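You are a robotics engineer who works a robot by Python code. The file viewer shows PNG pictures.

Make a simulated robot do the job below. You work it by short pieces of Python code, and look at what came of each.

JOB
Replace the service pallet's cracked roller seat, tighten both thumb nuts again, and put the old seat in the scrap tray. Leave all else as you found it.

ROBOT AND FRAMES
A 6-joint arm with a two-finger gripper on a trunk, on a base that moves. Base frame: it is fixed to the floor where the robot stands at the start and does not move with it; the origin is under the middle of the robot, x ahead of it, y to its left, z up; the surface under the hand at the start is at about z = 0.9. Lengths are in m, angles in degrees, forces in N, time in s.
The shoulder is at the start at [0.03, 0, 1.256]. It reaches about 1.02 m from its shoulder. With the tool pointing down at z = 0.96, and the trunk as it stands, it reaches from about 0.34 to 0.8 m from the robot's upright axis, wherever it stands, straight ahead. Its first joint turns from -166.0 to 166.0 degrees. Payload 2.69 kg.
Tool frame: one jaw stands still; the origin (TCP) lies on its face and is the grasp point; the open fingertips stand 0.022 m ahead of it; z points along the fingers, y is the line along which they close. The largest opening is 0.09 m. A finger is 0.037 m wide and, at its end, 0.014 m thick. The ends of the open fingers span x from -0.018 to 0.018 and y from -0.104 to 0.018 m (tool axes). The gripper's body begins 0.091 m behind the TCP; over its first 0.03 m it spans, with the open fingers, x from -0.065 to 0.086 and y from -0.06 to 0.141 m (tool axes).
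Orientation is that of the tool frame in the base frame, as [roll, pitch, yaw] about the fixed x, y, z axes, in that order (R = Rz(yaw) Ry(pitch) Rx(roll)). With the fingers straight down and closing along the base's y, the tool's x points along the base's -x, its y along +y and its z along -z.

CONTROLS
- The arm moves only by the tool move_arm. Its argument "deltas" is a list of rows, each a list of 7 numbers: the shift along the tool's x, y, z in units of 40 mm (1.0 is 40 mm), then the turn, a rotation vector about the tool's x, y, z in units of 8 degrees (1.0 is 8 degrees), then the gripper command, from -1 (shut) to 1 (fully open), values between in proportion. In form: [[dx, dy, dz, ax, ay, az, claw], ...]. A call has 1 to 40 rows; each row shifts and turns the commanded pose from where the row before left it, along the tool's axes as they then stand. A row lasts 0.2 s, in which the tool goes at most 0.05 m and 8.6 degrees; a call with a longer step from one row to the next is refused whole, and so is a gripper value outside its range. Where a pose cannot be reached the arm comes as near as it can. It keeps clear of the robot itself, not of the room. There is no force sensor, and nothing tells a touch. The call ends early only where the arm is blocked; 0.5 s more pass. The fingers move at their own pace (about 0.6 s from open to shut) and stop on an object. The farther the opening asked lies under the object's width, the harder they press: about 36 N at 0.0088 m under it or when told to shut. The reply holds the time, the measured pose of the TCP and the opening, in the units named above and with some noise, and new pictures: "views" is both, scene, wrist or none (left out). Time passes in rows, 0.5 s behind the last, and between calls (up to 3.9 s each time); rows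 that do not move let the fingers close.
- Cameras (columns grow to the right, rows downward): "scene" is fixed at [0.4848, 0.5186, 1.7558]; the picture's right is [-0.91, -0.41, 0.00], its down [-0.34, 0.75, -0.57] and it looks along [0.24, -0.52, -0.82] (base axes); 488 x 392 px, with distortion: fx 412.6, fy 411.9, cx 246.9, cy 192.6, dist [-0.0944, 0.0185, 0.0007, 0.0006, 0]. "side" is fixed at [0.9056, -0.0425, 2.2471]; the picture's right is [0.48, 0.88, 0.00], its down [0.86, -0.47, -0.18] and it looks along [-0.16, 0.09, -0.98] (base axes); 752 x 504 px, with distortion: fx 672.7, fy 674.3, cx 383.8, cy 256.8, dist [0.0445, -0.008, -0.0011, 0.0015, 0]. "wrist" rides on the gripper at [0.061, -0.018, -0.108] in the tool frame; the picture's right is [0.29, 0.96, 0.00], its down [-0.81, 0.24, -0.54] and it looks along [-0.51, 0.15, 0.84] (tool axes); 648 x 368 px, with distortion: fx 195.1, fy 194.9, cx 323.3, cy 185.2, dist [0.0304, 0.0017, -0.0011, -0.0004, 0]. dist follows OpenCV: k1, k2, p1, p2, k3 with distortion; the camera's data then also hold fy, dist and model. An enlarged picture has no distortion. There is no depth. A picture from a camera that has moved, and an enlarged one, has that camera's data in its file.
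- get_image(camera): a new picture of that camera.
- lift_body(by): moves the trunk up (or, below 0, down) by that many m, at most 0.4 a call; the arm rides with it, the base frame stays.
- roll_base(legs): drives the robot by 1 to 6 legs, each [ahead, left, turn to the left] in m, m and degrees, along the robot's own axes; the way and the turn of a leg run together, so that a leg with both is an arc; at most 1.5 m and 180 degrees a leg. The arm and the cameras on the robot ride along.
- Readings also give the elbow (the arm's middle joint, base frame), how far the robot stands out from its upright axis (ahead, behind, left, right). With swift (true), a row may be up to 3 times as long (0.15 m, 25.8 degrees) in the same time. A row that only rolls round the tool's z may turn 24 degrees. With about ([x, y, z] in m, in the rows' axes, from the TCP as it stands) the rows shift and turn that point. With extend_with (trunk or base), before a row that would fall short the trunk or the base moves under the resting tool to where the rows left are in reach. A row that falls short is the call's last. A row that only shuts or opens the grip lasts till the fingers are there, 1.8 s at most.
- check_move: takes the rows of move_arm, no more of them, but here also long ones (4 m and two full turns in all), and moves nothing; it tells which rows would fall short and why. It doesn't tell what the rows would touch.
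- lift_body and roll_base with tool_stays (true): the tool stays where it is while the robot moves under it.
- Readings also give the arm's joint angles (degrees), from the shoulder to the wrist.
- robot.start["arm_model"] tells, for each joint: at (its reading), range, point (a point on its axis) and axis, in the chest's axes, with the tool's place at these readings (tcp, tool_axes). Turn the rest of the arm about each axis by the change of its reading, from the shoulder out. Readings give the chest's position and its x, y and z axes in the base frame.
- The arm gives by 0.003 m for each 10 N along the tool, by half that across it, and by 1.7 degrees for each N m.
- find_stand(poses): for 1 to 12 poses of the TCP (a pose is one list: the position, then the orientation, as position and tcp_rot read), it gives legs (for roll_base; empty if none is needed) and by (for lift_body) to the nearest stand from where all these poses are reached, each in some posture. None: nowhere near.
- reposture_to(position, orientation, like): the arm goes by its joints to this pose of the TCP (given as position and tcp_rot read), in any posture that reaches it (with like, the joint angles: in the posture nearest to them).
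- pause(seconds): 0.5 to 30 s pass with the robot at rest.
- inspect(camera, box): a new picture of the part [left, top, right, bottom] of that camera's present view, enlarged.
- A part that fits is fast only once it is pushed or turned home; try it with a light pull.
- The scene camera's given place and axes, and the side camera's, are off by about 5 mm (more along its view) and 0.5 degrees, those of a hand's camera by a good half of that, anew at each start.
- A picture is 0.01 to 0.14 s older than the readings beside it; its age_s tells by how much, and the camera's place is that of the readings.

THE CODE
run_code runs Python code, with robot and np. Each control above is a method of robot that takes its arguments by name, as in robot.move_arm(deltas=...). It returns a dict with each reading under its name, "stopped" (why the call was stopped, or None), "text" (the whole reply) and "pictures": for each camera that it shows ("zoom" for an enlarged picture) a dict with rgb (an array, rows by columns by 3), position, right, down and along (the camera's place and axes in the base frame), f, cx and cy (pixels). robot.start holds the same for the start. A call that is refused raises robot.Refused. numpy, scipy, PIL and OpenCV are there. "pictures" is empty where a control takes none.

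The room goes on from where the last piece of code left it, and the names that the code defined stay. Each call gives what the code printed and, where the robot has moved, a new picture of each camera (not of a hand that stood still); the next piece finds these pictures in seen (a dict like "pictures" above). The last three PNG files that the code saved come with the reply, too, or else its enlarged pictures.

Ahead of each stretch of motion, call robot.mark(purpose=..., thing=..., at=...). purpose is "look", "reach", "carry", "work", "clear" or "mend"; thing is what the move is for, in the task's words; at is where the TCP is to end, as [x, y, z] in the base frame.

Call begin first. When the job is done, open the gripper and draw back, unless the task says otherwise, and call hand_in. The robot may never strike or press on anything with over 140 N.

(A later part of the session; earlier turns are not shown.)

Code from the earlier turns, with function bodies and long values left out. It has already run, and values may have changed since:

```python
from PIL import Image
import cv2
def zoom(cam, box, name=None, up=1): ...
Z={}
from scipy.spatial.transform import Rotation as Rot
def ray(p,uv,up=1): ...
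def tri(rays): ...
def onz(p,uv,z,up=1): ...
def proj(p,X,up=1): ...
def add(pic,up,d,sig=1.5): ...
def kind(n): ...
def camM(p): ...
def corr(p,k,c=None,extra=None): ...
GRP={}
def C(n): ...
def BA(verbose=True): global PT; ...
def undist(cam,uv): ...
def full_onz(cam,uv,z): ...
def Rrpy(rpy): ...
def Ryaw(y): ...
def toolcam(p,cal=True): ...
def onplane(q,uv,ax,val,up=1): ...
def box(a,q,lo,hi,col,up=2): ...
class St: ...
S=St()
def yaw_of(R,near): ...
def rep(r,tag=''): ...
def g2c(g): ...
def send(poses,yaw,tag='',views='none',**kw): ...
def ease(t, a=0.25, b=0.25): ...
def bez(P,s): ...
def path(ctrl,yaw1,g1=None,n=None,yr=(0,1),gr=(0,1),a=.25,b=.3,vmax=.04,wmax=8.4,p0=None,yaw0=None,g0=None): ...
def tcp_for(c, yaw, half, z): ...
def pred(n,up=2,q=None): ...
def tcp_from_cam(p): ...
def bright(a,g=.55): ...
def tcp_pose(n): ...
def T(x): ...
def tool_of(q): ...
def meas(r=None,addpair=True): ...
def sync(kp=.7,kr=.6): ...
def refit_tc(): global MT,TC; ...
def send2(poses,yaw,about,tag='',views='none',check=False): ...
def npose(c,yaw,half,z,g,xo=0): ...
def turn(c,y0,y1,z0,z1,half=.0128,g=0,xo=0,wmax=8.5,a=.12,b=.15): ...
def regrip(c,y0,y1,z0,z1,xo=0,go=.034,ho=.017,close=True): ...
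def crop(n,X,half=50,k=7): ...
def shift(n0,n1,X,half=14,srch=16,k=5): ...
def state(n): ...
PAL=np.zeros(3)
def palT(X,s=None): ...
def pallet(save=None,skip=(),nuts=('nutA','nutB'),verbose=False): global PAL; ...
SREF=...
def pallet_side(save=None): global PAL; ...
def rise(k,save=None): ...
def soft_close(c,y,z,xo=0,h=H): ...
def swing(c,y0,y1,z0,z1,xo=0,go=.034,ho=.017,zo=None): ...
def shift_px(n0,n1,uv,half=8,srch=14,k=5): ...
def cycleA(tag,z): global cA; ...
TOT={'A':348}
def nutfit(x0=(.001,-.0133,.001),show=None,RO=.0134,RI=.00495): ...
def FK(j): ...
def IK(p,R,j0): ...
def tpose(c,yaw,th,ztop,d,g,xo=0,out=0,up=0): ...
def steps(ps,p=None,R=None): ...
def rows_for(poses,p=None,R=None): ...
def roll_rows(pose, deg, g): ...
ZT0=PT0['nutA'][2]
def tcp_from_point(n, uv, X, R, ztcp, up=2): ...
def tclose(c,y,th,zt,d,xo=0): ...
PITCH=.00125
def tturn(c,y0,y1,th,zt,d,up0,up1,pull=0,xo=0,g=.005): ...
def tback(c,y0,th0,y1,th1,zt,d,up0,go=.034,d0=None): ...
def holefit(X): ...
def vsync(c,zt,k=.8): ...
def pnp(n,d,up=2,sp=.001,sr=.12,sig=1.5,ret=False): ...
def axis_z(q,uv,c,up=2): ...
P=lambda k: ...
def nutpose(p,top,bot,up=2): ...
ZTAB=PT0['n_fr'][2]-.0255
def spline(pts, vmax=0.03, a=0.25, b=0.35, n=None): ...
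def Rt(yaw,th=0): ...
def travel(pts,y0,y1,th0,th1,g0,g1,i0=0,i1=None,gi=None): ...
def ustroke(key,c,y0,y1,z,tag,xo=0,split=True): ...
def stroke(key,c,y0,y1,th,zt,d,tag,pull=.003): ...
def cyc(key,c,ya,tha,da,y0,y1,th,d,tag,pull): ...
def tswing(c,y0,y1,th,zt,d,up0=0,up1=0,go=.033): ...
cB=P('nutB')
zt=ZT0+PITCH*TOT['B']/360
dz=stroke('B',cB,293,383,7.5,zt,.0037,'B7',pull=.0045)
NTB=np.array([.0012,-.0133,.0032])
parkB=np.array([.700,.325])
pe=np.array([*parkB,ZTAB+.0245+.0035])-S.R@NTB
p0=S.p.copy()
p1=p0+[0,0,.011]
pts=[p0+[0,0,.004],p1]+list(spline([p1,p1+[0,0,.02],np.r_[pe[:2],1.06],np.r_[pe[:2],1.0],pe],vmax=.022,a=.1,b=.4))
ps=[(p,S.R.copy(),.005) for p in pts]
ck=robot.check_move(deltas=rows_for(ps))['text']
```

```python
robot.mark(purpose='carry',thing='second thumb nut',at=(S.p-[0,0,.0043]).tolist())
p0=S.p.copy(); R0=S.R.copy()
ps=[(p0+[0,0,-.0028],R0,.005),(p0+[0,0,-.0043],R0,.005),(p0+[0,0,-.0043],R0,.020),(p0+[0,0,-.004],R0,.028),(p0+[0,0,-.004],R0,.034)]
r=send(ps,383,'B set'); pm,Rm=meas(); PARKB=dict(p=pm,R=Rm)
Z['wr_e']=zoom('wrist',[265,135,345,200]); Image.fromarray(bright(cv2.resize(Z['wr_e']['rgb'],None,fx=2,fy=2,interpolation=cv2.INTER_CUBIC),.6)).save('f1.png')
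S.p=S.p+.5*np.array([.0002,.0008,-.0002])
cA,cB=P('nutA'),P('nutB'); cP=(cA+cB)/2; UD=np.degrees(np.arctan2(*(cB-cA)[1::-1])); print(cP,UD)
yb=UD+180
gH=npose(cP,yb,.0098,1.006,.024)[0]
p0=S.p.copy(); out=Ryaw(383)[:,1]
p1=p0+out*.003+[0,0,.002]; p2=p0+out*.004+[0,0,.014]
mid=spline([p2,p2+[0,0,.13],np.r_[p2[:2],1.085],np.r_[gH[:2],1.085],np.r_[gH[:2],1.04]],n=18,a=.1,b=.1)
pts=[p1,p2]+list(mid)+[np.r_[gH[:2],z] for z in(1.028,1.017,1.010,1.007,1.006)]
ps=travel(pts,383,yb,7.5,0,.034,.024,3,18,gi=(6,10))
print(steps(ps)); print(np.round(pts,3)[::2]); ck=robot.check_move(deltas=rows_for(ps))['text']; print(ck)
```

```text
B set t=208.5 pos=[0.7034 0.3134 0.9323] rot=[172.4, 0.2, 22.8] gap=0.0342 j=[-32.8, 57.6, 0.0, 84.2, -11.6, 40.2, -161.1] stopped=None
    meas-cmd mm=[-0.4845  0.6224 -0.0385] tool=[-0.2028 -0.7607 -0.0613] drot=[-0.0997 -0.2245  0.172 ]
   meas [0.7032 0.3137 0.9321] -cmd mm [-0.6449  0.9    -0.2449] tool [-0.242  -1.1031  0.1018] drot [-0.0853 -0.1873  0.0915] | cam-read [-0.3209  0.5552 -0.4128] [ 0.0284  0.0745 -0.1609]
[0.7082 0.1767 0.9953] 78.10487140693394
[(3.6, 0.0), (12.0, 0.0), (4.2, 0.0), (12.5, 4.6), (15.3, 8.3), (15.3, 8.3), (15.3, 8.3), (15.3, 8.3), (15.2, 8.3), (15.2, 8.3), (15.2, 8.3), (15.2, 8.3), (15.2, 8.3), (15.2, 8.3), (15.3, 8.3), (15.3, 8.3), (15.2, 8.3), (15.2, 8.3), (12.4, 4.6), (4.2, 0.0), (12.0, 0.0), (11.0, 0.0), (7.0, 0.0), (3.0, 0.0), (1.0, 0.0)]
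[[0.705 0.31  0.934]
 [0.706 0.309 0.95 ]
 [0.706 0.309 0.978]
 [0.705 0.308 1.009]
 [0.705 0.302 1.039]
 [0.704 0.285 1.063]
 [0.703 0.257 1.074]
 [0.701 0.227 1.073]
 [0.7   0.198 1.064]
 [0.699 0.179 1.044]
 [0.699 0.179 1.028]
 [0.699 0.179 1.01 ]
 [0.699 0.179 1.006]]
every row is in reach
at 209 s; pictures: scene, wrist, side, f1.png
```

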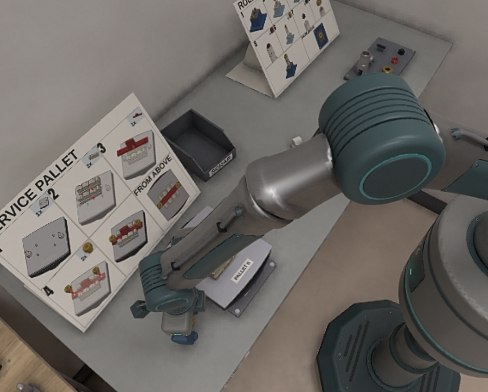

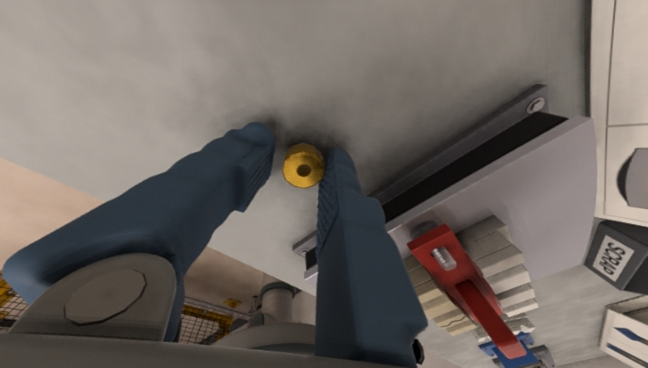

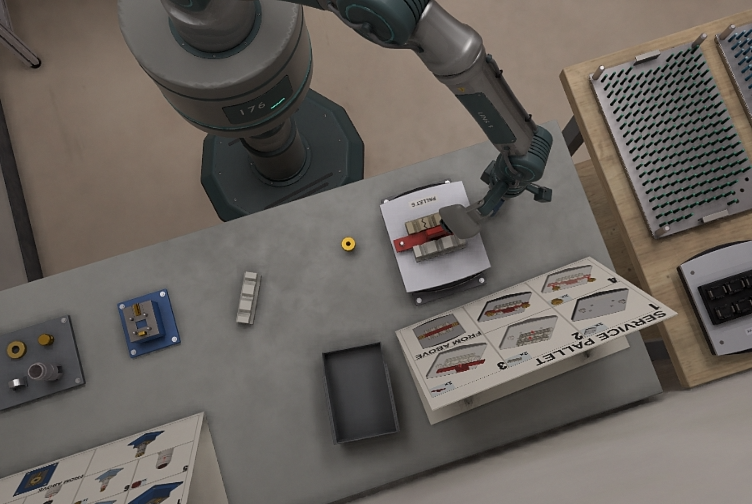

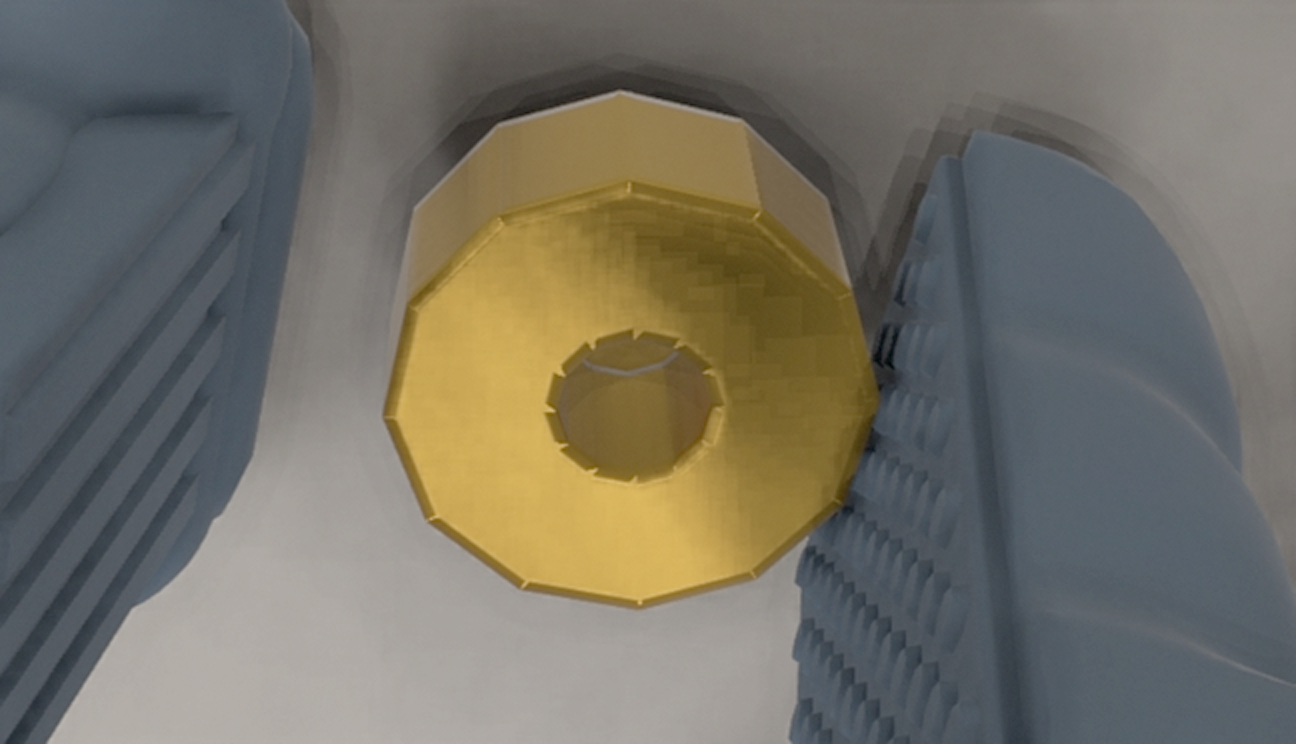

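```python
robot.mark(purpose='reach',thing='clamp bar',at=gH.tolist())
r=send(ps,yb,'to bar'); pm,Rm=meas(); pallet_side()
Z['wr_h1']=zoom('wrist',[150,0,450,230],'wr_h1.png',2); GRP['wr_h1']='gh1'
Z['wr_h1b']=zoom('wrist',[235,110,375,215],'wr_h1b.png',2); GRP['wr_h1b']='gh1'
Z['sc_h1']=zoom('scene',[175,212,256,282],'sc_h1.png',2.5)
q=corr(Z['wr_h1'],'wrist'); print({k:np.round(proj(q,P(k),2)[0]) for k in('barA_near','iA','oA','w_iA','w_oA','pal_farA')})
```

```text
to bar t=213.8 pos=[0.6977 0.1782 1.0058] rot=[-180.0, -0.3, -102.2] gap=0.0239 j=[-18.6, 43.3, 0.0, 100.3, -0.5, 36.3, -58.9] stopped=None
    meas-cmd mm=[-0.9456 -0.5518 -0.2   ] tool=[0.7348 0.8115 0.2   ] drot=[-0.0008  0.3     0.3049]
   meas [0.6978 0.1793 1.0055] -cmd mm [-0.8687  0.5328 -0.5172] tool [-0.3423  0.9599  0.5172] drot [0.0419 0.3012 0.1787] | cam-read [ 0.1537  2.1692 -0.6344] [ 0.0862  0.0022 -0.252 ]
pallet dx,dy mm [-0.8278 -0.1686] rot -0.81 ['cNA', 'cFB', 'cFA'] res 0.03  A [0.6941 0.1099] B [0.7223 0.2434]
{'barA_near': array([863.,  94.]), 'iA': array([810., 295.]), 'oA': array([917., 331.]), 'w_iA': array([675., 249.]), 'w_oA': array([553., 209.]), 'pal_farA': array([ 288., -144.])}
at 214 s; pictures: scene, wrist, side, wr_h1.png, wr_h1b.png, sc_h1.png
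```

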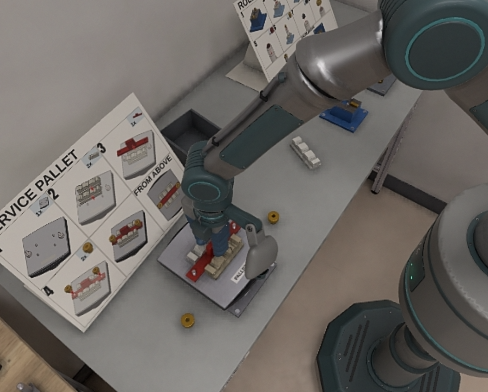

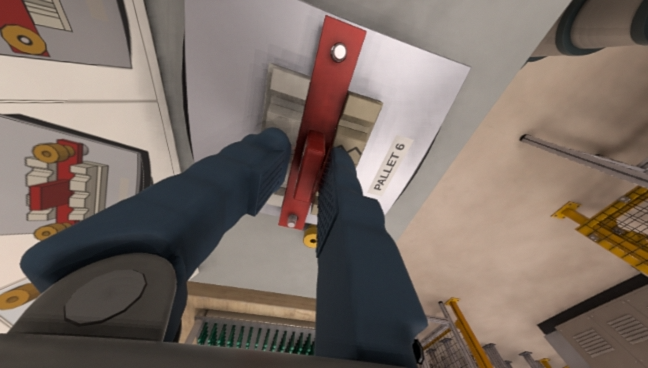

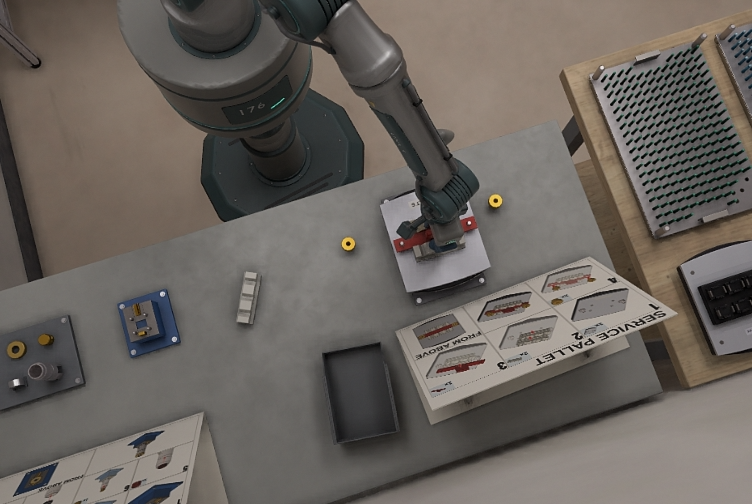

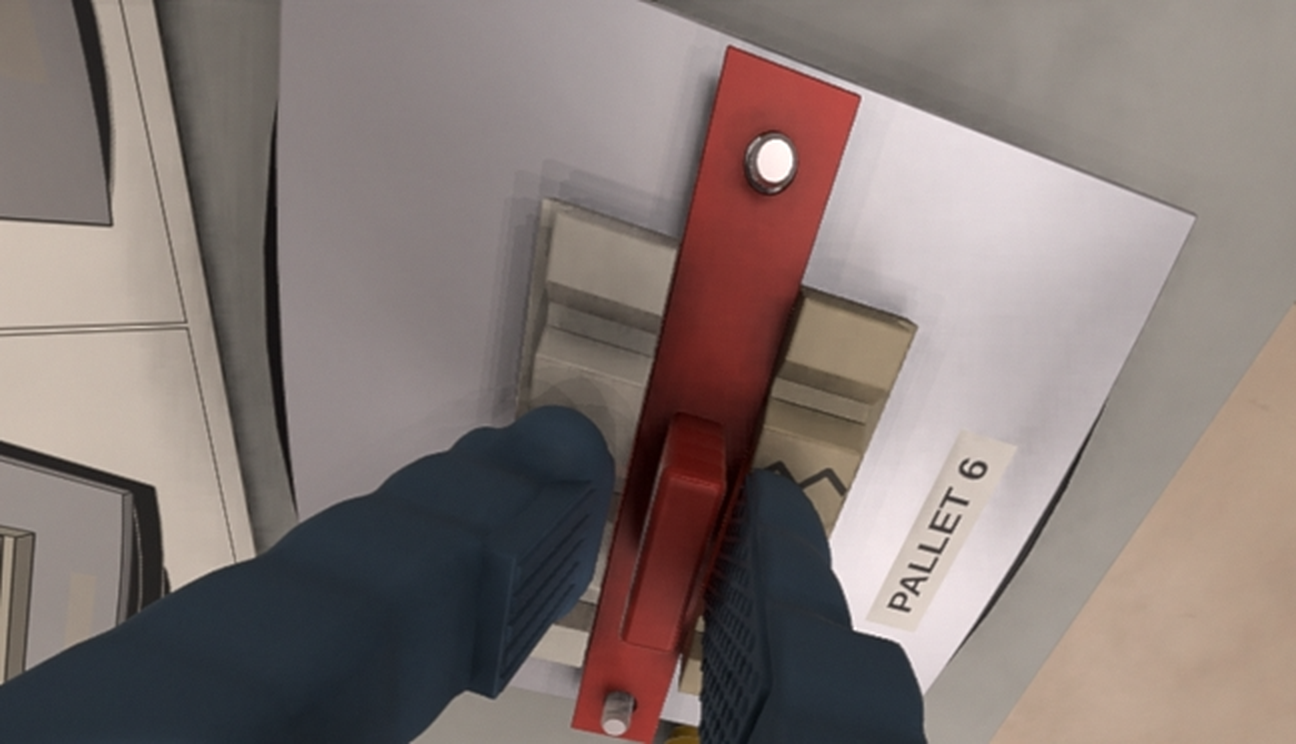

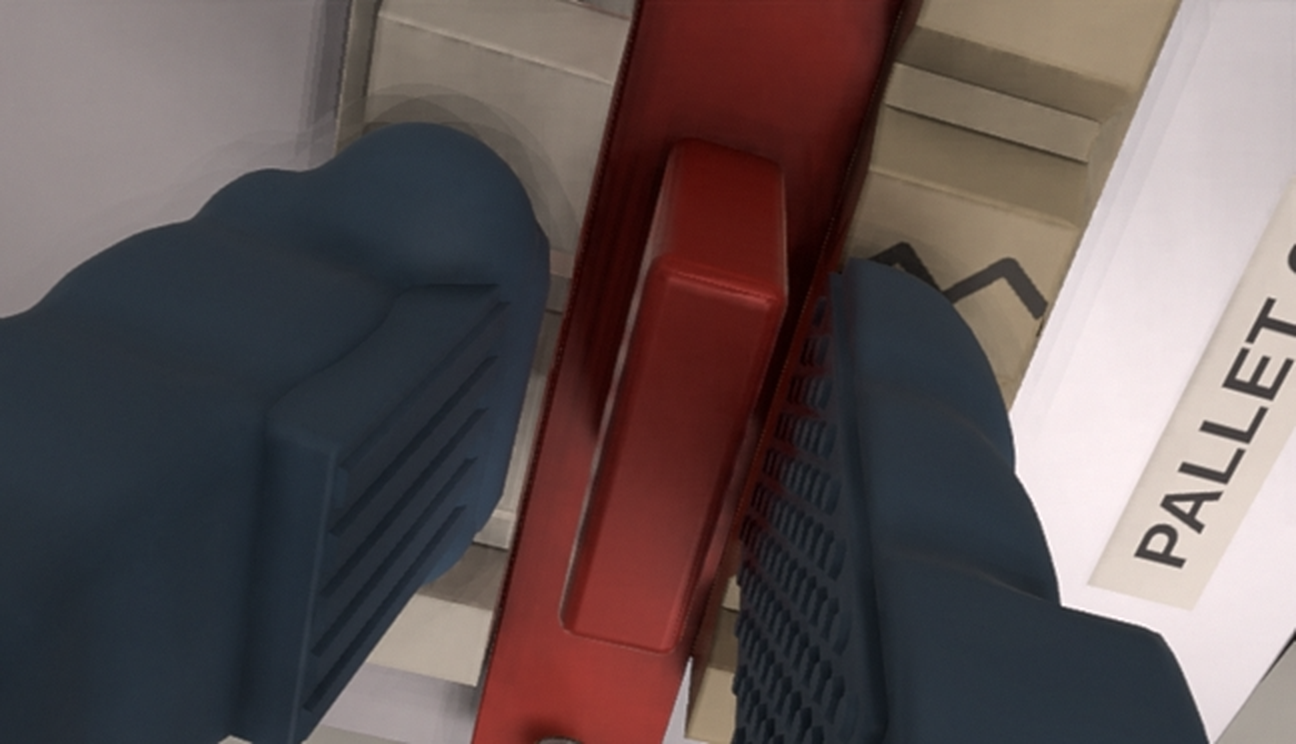

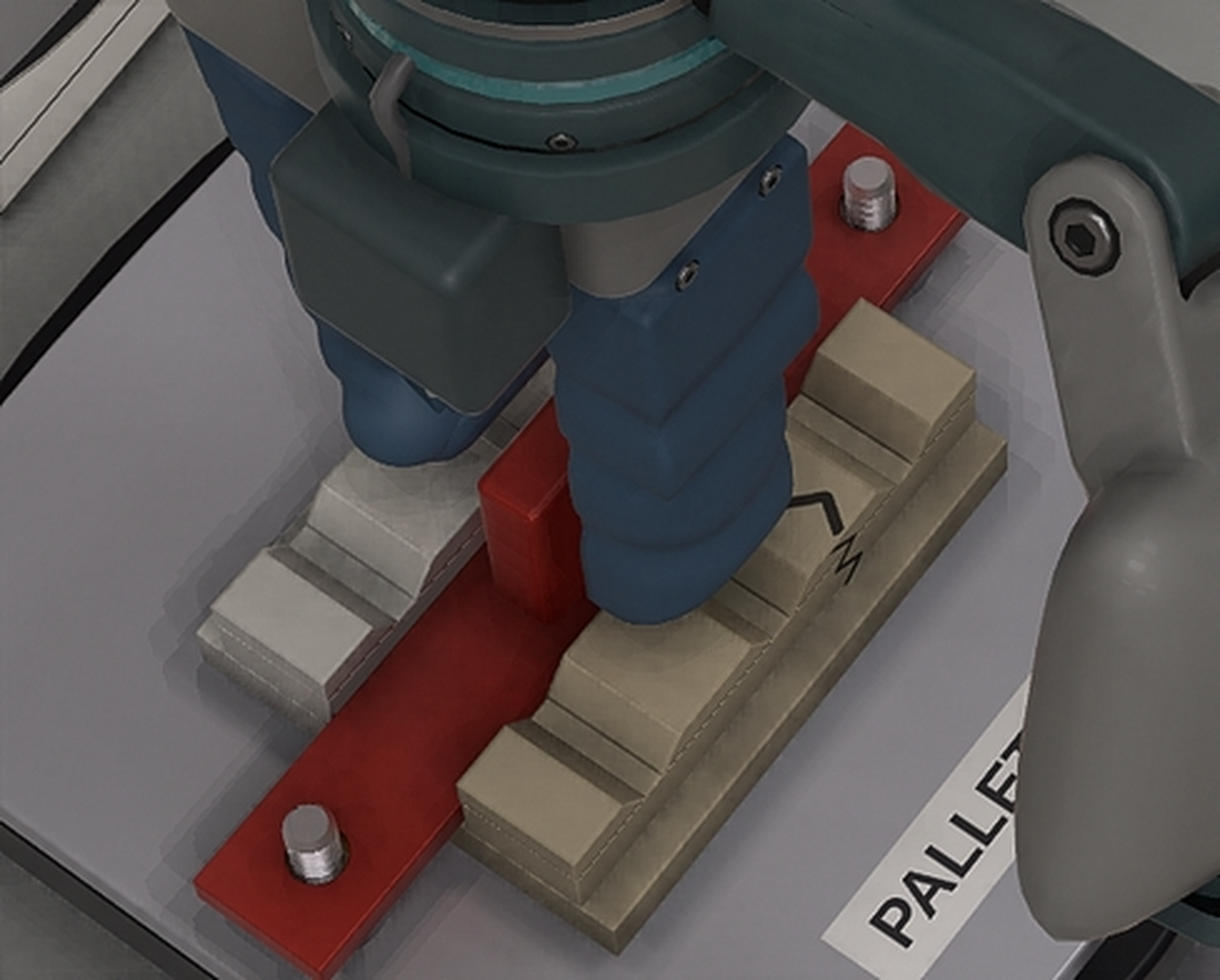

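```python
ZS=.9808; sA=np.r_[cA[:2],ZS]; sB=np.r_[cB[:2],ZS]
q,fx=pnp('wr_h1',[(sA,(774,160)),(sB,(615,721)),(palT(SREF['cNA']),(1197,215)),(P('lab1'),(1019,446)),(P('lab2'),(962,432)),(P('lab4'),(866,618)),(P('lab3'),(914,632))],ret=True)
def pose_from_cam(q):
    # TCP pose from a corrected wrist camera
    t=toolcam(q); R=camM(q)@camM(t).T; return q['position']-R@t['position'],R
pp,RR=pose_from_cam(q); print('tcp',pp,(pp-S.p)*1000,np.degrees(Rot.from_matrix(S.R.T@RR).as_rotvec()))
for uv in[(729,46),(861,96),(571,726)]: print('bar corner',T(onz(q,uv,.9707,2)))
print('studs',T(sA),T(sB))
q2=dict(Z['wr_h1b']); q2.update({k:q[k] for k in('position','right','down','along')})
for uv in[(651,268),(786,305),(560,622),(676,652)]: print('handle',T(onz(q2,uv,1.006,2)))
```

```text
wr_h1 pose fix mm [-0.2525 -0.2328  0.4725] [ 0.14   -0.1117 -0.0975] res px [ 1.5 -2.6  0.1  3.  -2.2  3.2  0.1  0.2  0.1 -3.8  0.   1.8  0.4 -0.7]
tcp [0.6979 0.1804 1.0058] [-0.7223  1.6583 -0.2128] [0.1648 0.1423 0.1504]
bar corner [ 0.0826 -0.0231  0.0354]
bar corner [0.0828 0.0011 0.0353]
bar corner [-0.0813 -0.0225  0.035 ]
studs [ 0.0696 -0.011   0.0252] [-0.0668 -0.0106  0.0249]
handle [ 0.019  -0.0163 -0.0001]
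handle [ 0.0191 -0.0048 -0.0002]
handle [-0.0183 -0.0161 -0.0002]
handle [-0.0186 -0.0045 -0.0002]
at 214 s; pictures: none, as the robot has not moved
```

```python
S.p=np.array([.6979,.1800,1.0057])
ZH=1.0038
ps=[npose(cP,yb,h,ZH,g) for h,g in((.0075,.020),(.0061,.0165),(.0061,.0165),(.0061,.012),(.0061,.007),(.0062,0))]
robot.mark(purpose='reach',thing='clamp bar',at=ps[-1][0].tolist())
r=send(ps,yb,'grip bar'); pm,Rm=meas(); pallet_side()
Z['wr_h2']=zoom('wrist',[150,0,450,230],'wr_h2.png',2); GRP['wr_h2']='gh2'
Z['sc_h2']=zoom('scene',[175,212,256,282],'sc_h2.png',2.5)
Z['si_h2']=zoom('side',[380,195,505,279],'si_h2.png',2)
BARREF=dict(p=pm,R=Rm,cmd=S.p.copy(),pal=PAL.copy())
```

```text
grip bar t=215.9 pos=[0.7025 0.1766 1.0033] rot=[179.8, 0.0, -102.0] gap=0.0114 j=[-18.1, 43.8, 0.0, 99.6, 0.1, 36.5, -60.0] stopped=None
    meas-cmd mm=[ 0.3318 -1.4098 -0.5   ] tool=[ 1.3111 -0.6152  0.5   ] drot=[-0.2    -0.0002  0.1049]
   meas [0.7026 0.1763 1.0037] -cmd mm [ 0.4321 -1.7581 -0.0827] tool [ 1.6313 -0.7852  0.0827] drot [-0.1441  0.0508  0.0726] | cam-read [ 0.2007 -0.6967  0.8346] [ 0.1119  0.102  -0.0643]
pallet dx,dy mm [-0.8278 -0.1686] rot -0.81 ['cNA', 'cFB', 'cFA'] res 0.03  A [0.6941 0.1099] B [0.7223 0.2434]
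at 216 s; pictures: scene, wrist, side, wr_h2.png, sc_h2.png, si_h2.png
```

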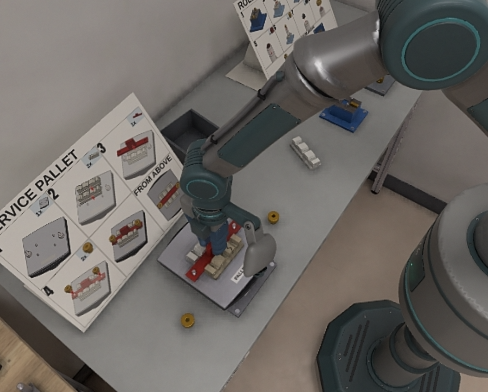

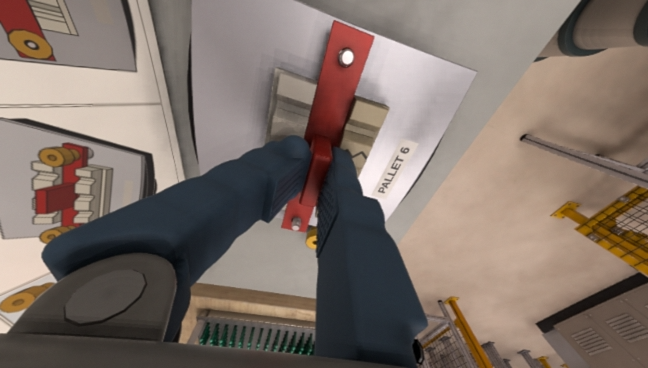

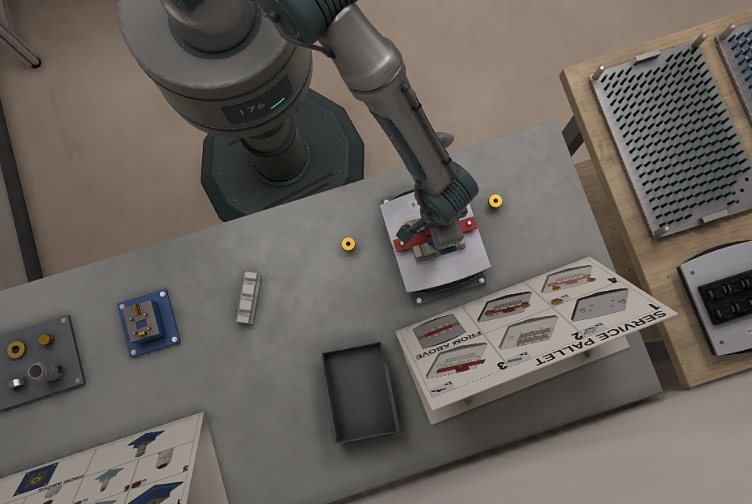

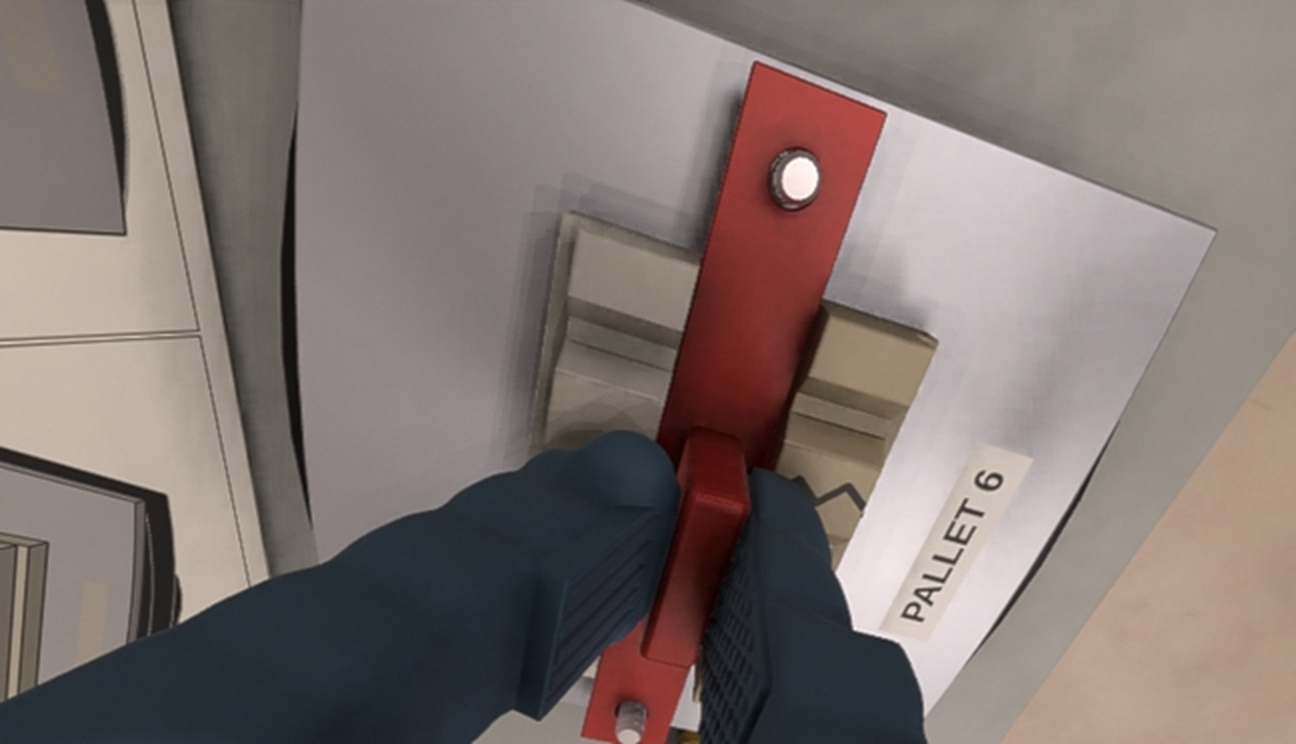

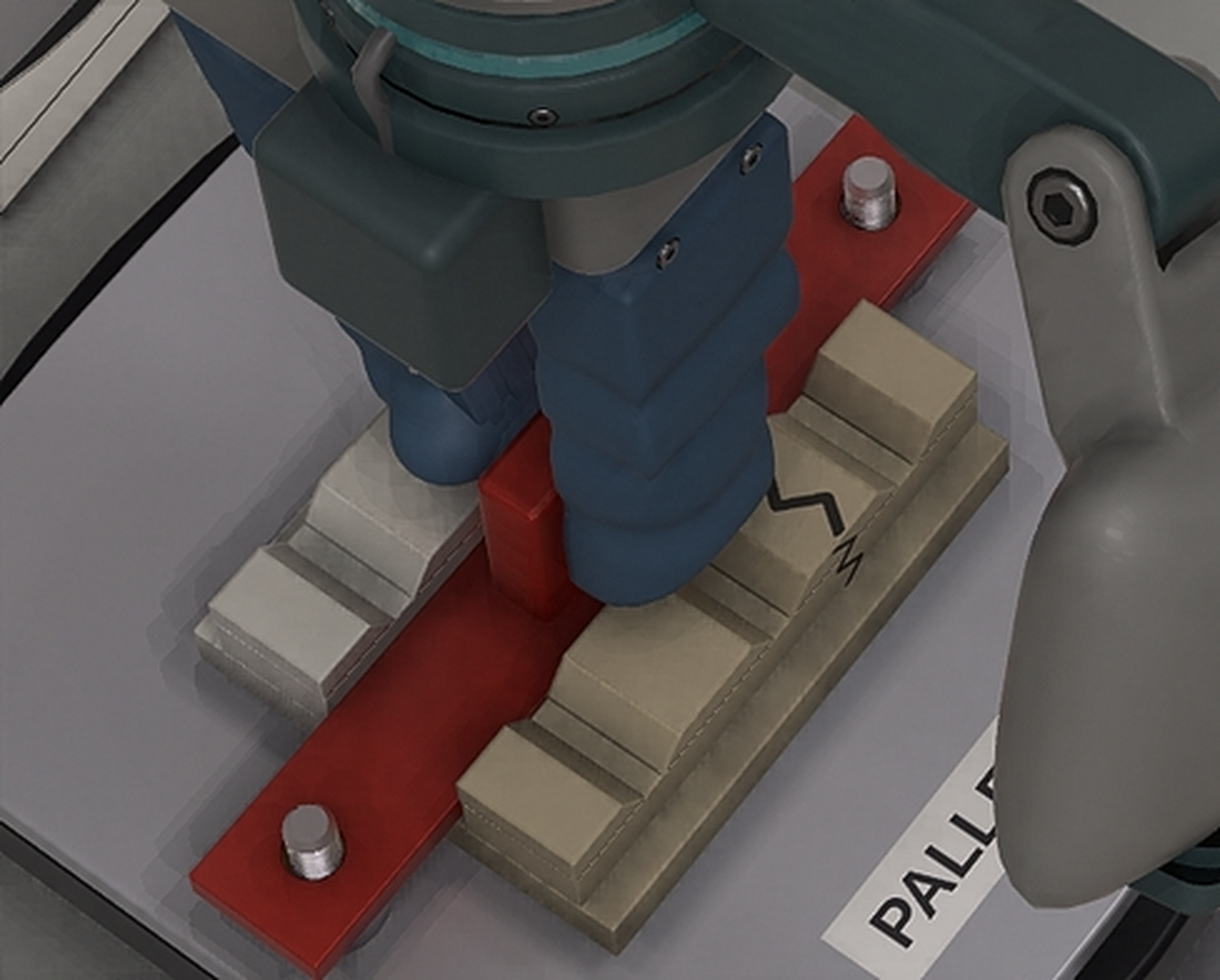

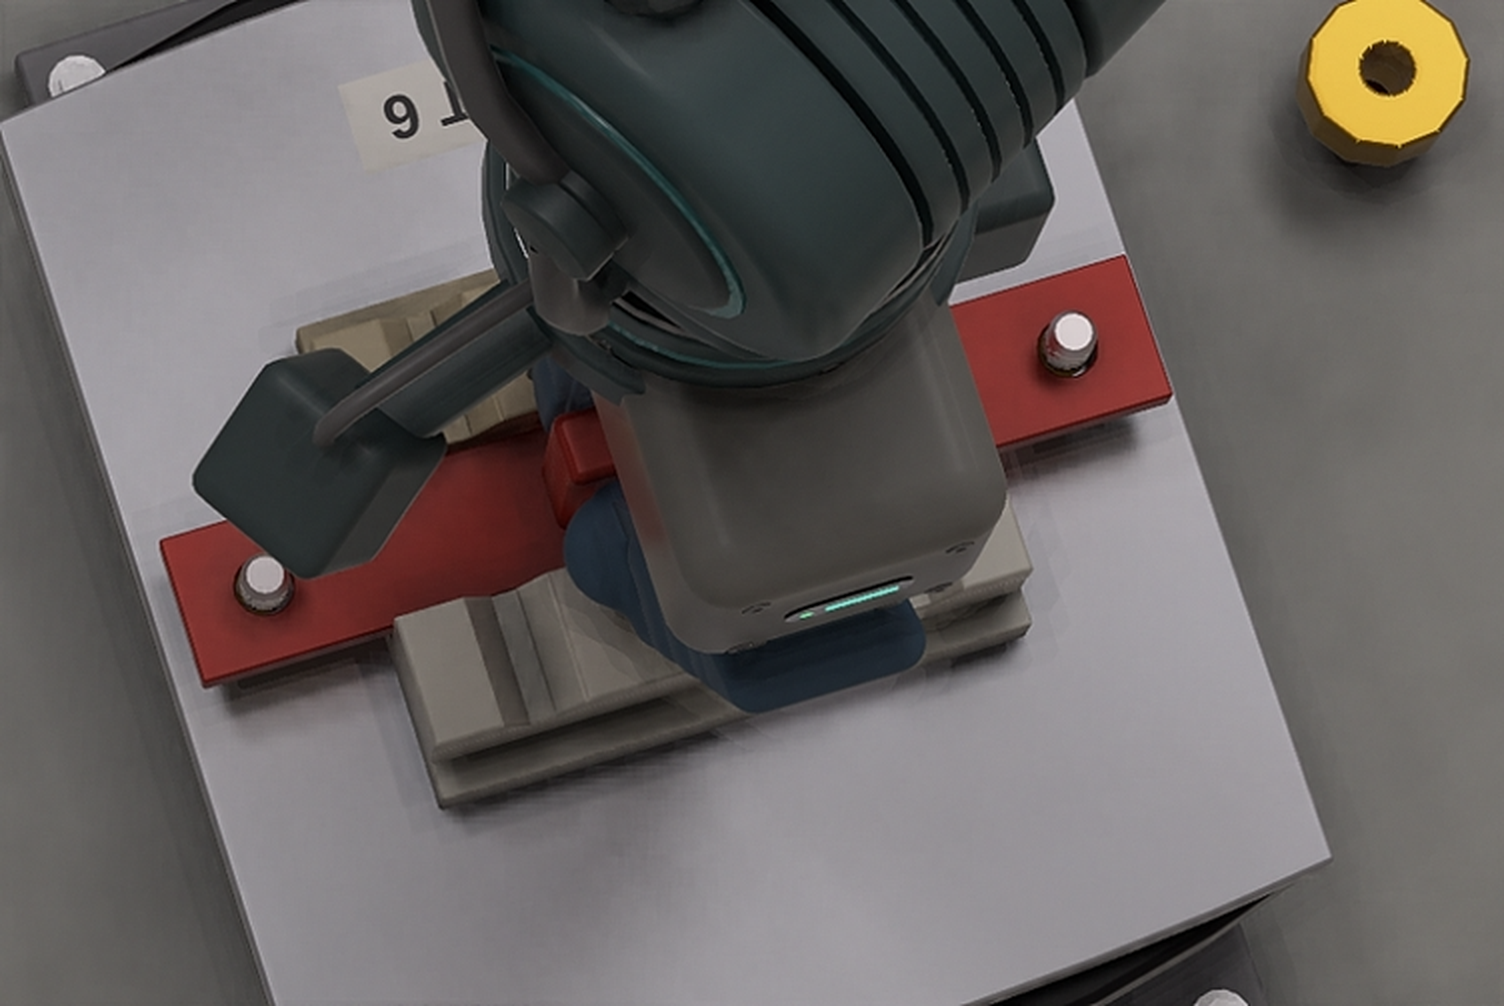

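```python
S.p=S.p+np.array([.0003,-.0013,0])
p0=S.p.copy()
ps=[(p0+[0,0,dz],S.R.copy(),0) for dz in(.002,.006,.012,.019,.025,.028)]
robot.mark(purpose='carry',thing='clamp bar',at=[.715,-.07,ZTAB+.039])
r=send(ps,yb,'lift bar'); pm,Rm=meas(); pallet_side()
Z['wr_h3']=zoom('wrist',[150,0,450,230],'wr_h3.png',2); GRP['wr_h3']='gh3'
Z['sc_h3']=zoom('scene',[175,212,256,282],'sc_h3.png',2.5)
```

```text
lift bar t=217.5 pos=[0.7029 0.1762 1.0317] rot=[179.8, 0.0, -102.0] gap=0.0114 j=[-18.0, 41.0, 0.0, 99.6, 0.1, 39.3, -60.0] stopped=None
    meas-cmd mm=[ 0.4318 -0.5098 -0.1   ] tool=[ 0.4098 -0.5276  0.1   ] drot=[-0.2    -0.0002  0.1049]
   meas [0.7024 0.1759 1.0315] -cmd mm [-0.0317 -0.7611 -0.2541] tool [ 0.7513 -0.1259  0.2541] drot [-0.1826  0.0355  0.1182] | cam-read [-0.9268 -0.5028 -0.3082] [0.0348 0.0713 0.0268]
pallet dx,dy mm [-0.8559 -0.1486] rot -0.81 ['cNA', 'cFB', 'cFA'] res 0.05  A [0.6941 0.11  ] B [0.7222 0.2434]
at 217 s; pictures: scene, wrist, side, wr_h3.png, sc_h3.png
```

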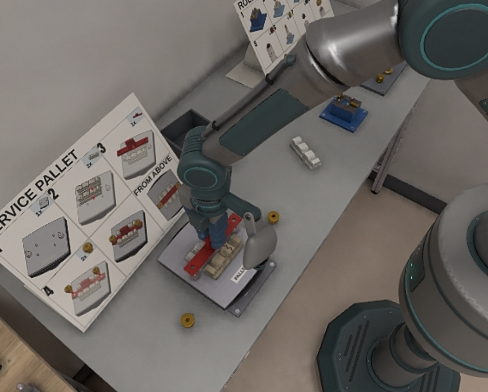

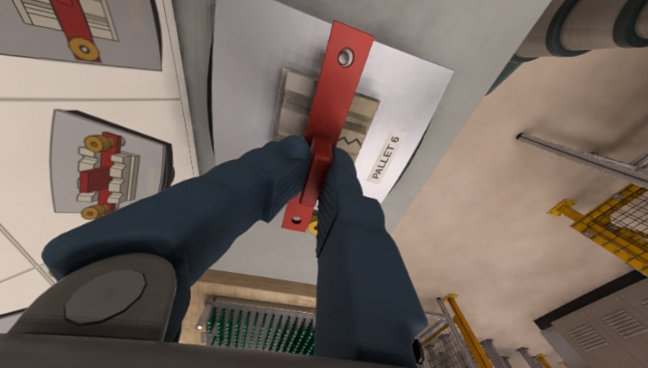

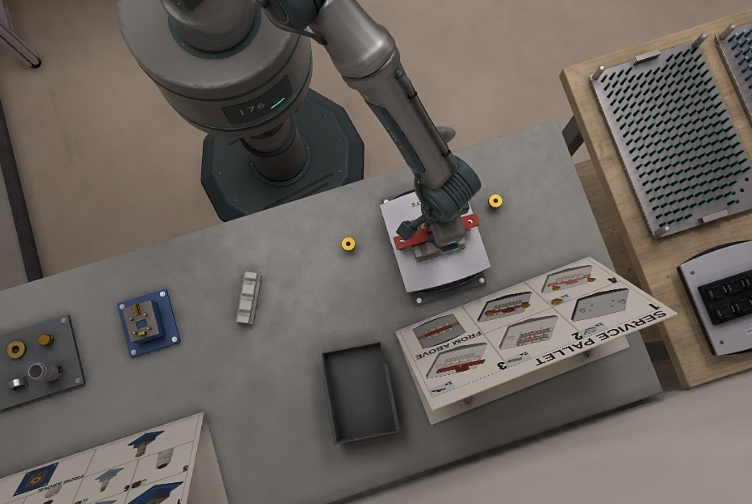

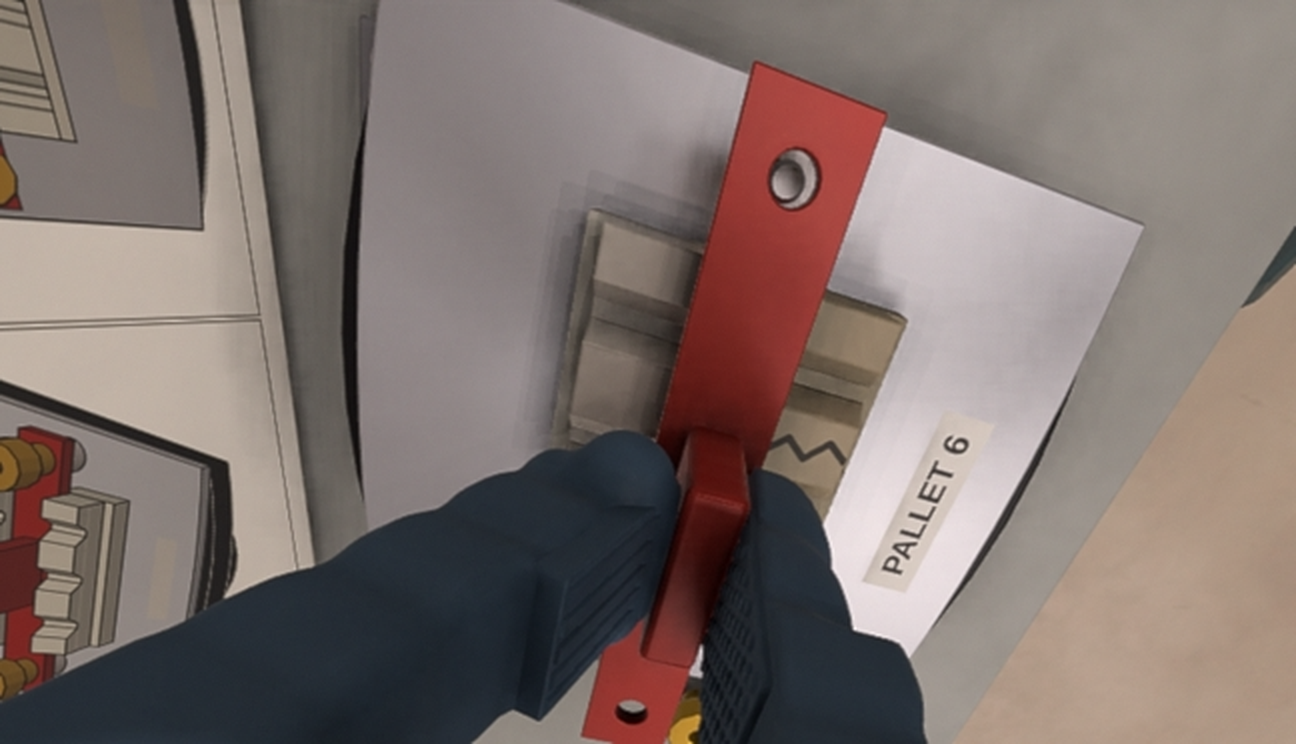

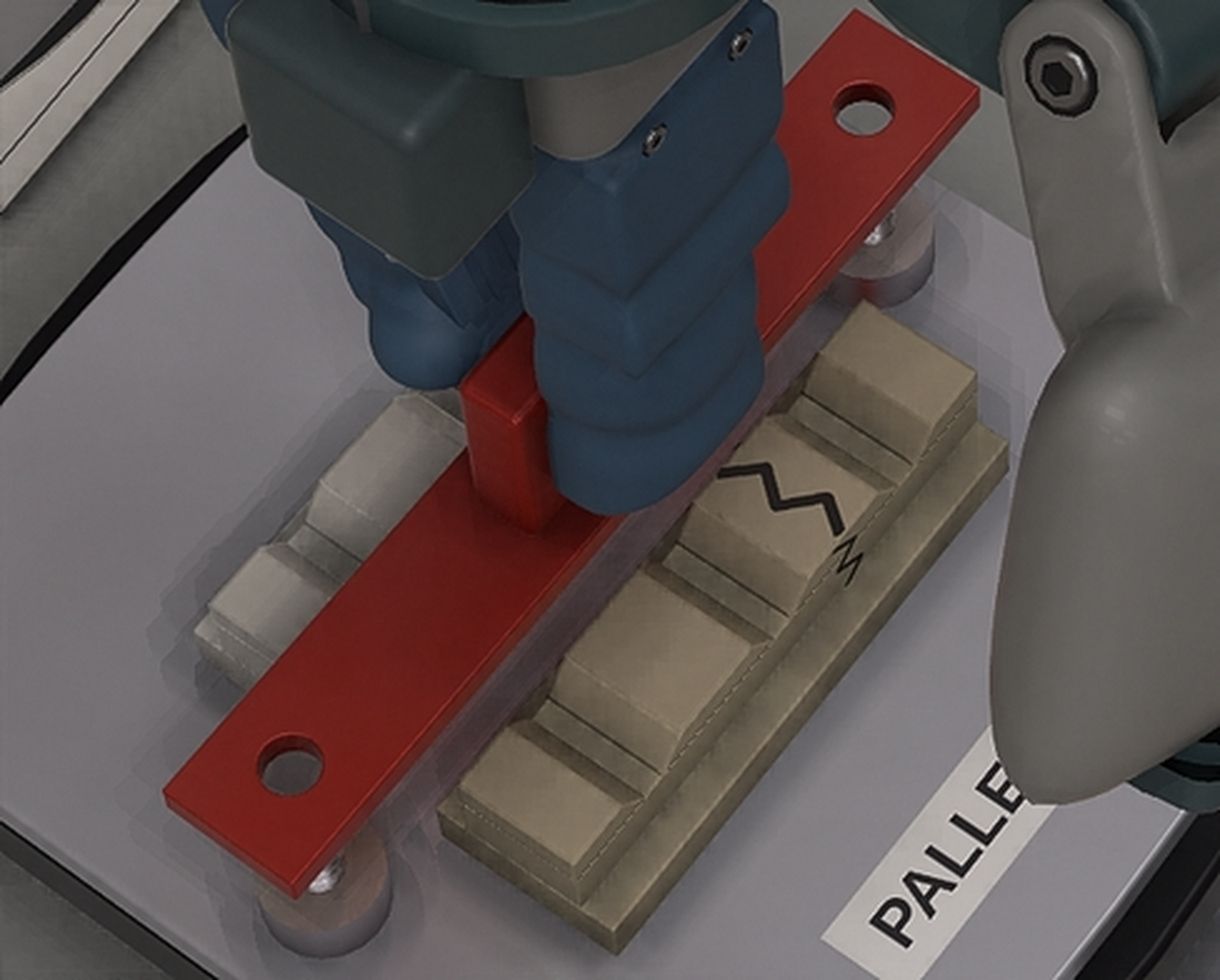

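```python
parkH=np.array([.718,-.072])
pe=npose(parkH,yb,.0062,ZTAB+.0389+.004,0)[0]
p0=S.p.copy()
pts=list(spline([p0,p0+[0,-.02,.012],np.r_[pe[:2],1.06],np.r_[pe[:2],1.03],pe],vmax=.03,a=.25,b=.35))+[pe-[0,0,.003],pe-[0,0,.0045]]
print(np.round(pts,3))
ps=[(p,Ryaw(yb),0) for p in pts]
ck=robot.check_move(deltas=rows_for(ps))['text']; print(ck)
ok=all(p[2]-.0389>.9858 for p in pts if p[1]+.082>.10) and all(p[2]-.0389>.965 for p in pts if p[1]+.082>.06); print(ok)
if ok and 'every row' in ck:
    robot.mark(purpose='carry',thing='clamp bar',at=pts[-1].tolist())
    r=send(ps,yb,'park bar'); pm,Rm=meas(); PARKH=dict(p=pm,R=Rm)
    Z['wr_h4']=zoom('wrist',[150,0,450,230],'wr_h4.png',2); GRP['wr_h4']='gh4'
    Z['sc_o1']=zoom('scene',[175,212,256,282],'sc_o1.png',2.5)
    Z['si_o1']=zoom('side',[380,195,505,279],'si_o1.png',2); pallet_side()
```

```text
[[ 0.703  0.173  1.033]
 [ 0.703  0.162  1.036]
 [ 0.704  0.142  1.039]
 [ 0.705  0.115  1.042]
 [ 0.706  0.085  1.043]
 [ 0.707  0.055  1.044]
 [ 0.708  0.026  1.042]
 [ 0.709 -0.004  1.039]
 [ 0.71  -0.032  1.031]
 [ 0.711 -0.056  1.014]
 [ 0.712 -0.068  0.991]
 [ 0.712 -0.07   0.972]
 [ 0.712 -0.071  0.958]
 [ 0.712 -0.071  0.949]
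 [ 0.712 -0.071  0.946]
 [ 0.712 -0.071  0.943]
 [ 0.712 -0.071  0.942]]
every row is in reach
True
park bar t=221.8 pos=[ 0.7111 -0.0714  0.9411] rot=[179.8, 0.1, -102.0] gap=0.0105 j=[7.4, 49.4, 0.0, 101.6, 0.2, 28.9, -85.6] stopped=None
    meas-cmd mm=[-0.8331 -0.678  -0.7299] tool=[0.8351 0.6755 0.7299] drot=[-0.1999 -0.1002  0.1047]
   meas [ 0.7118 -0.0707  0.9413] -cmd mm [-0.1079 -0.016  -0.498 ] tool [0.0379 0.1023 0.498 ] drot [-0.1497 -0.0577  0.0837] | cam-read [1.4505 1.324  0.4638] [ 0.1005  0.085  -0.0419]
pallet dx,dy mm [-0.8204 -0.1505] rot -0.82 ['cNA', 'cNB', 'cFB', 'cFA'] res 0.04  A [0.6941 0.11  ] B [0.7223 0.2434]
at 222 s; pictures: scene, wrist, side, wr_h4.png, sc_o1.png, si_o1.png
```

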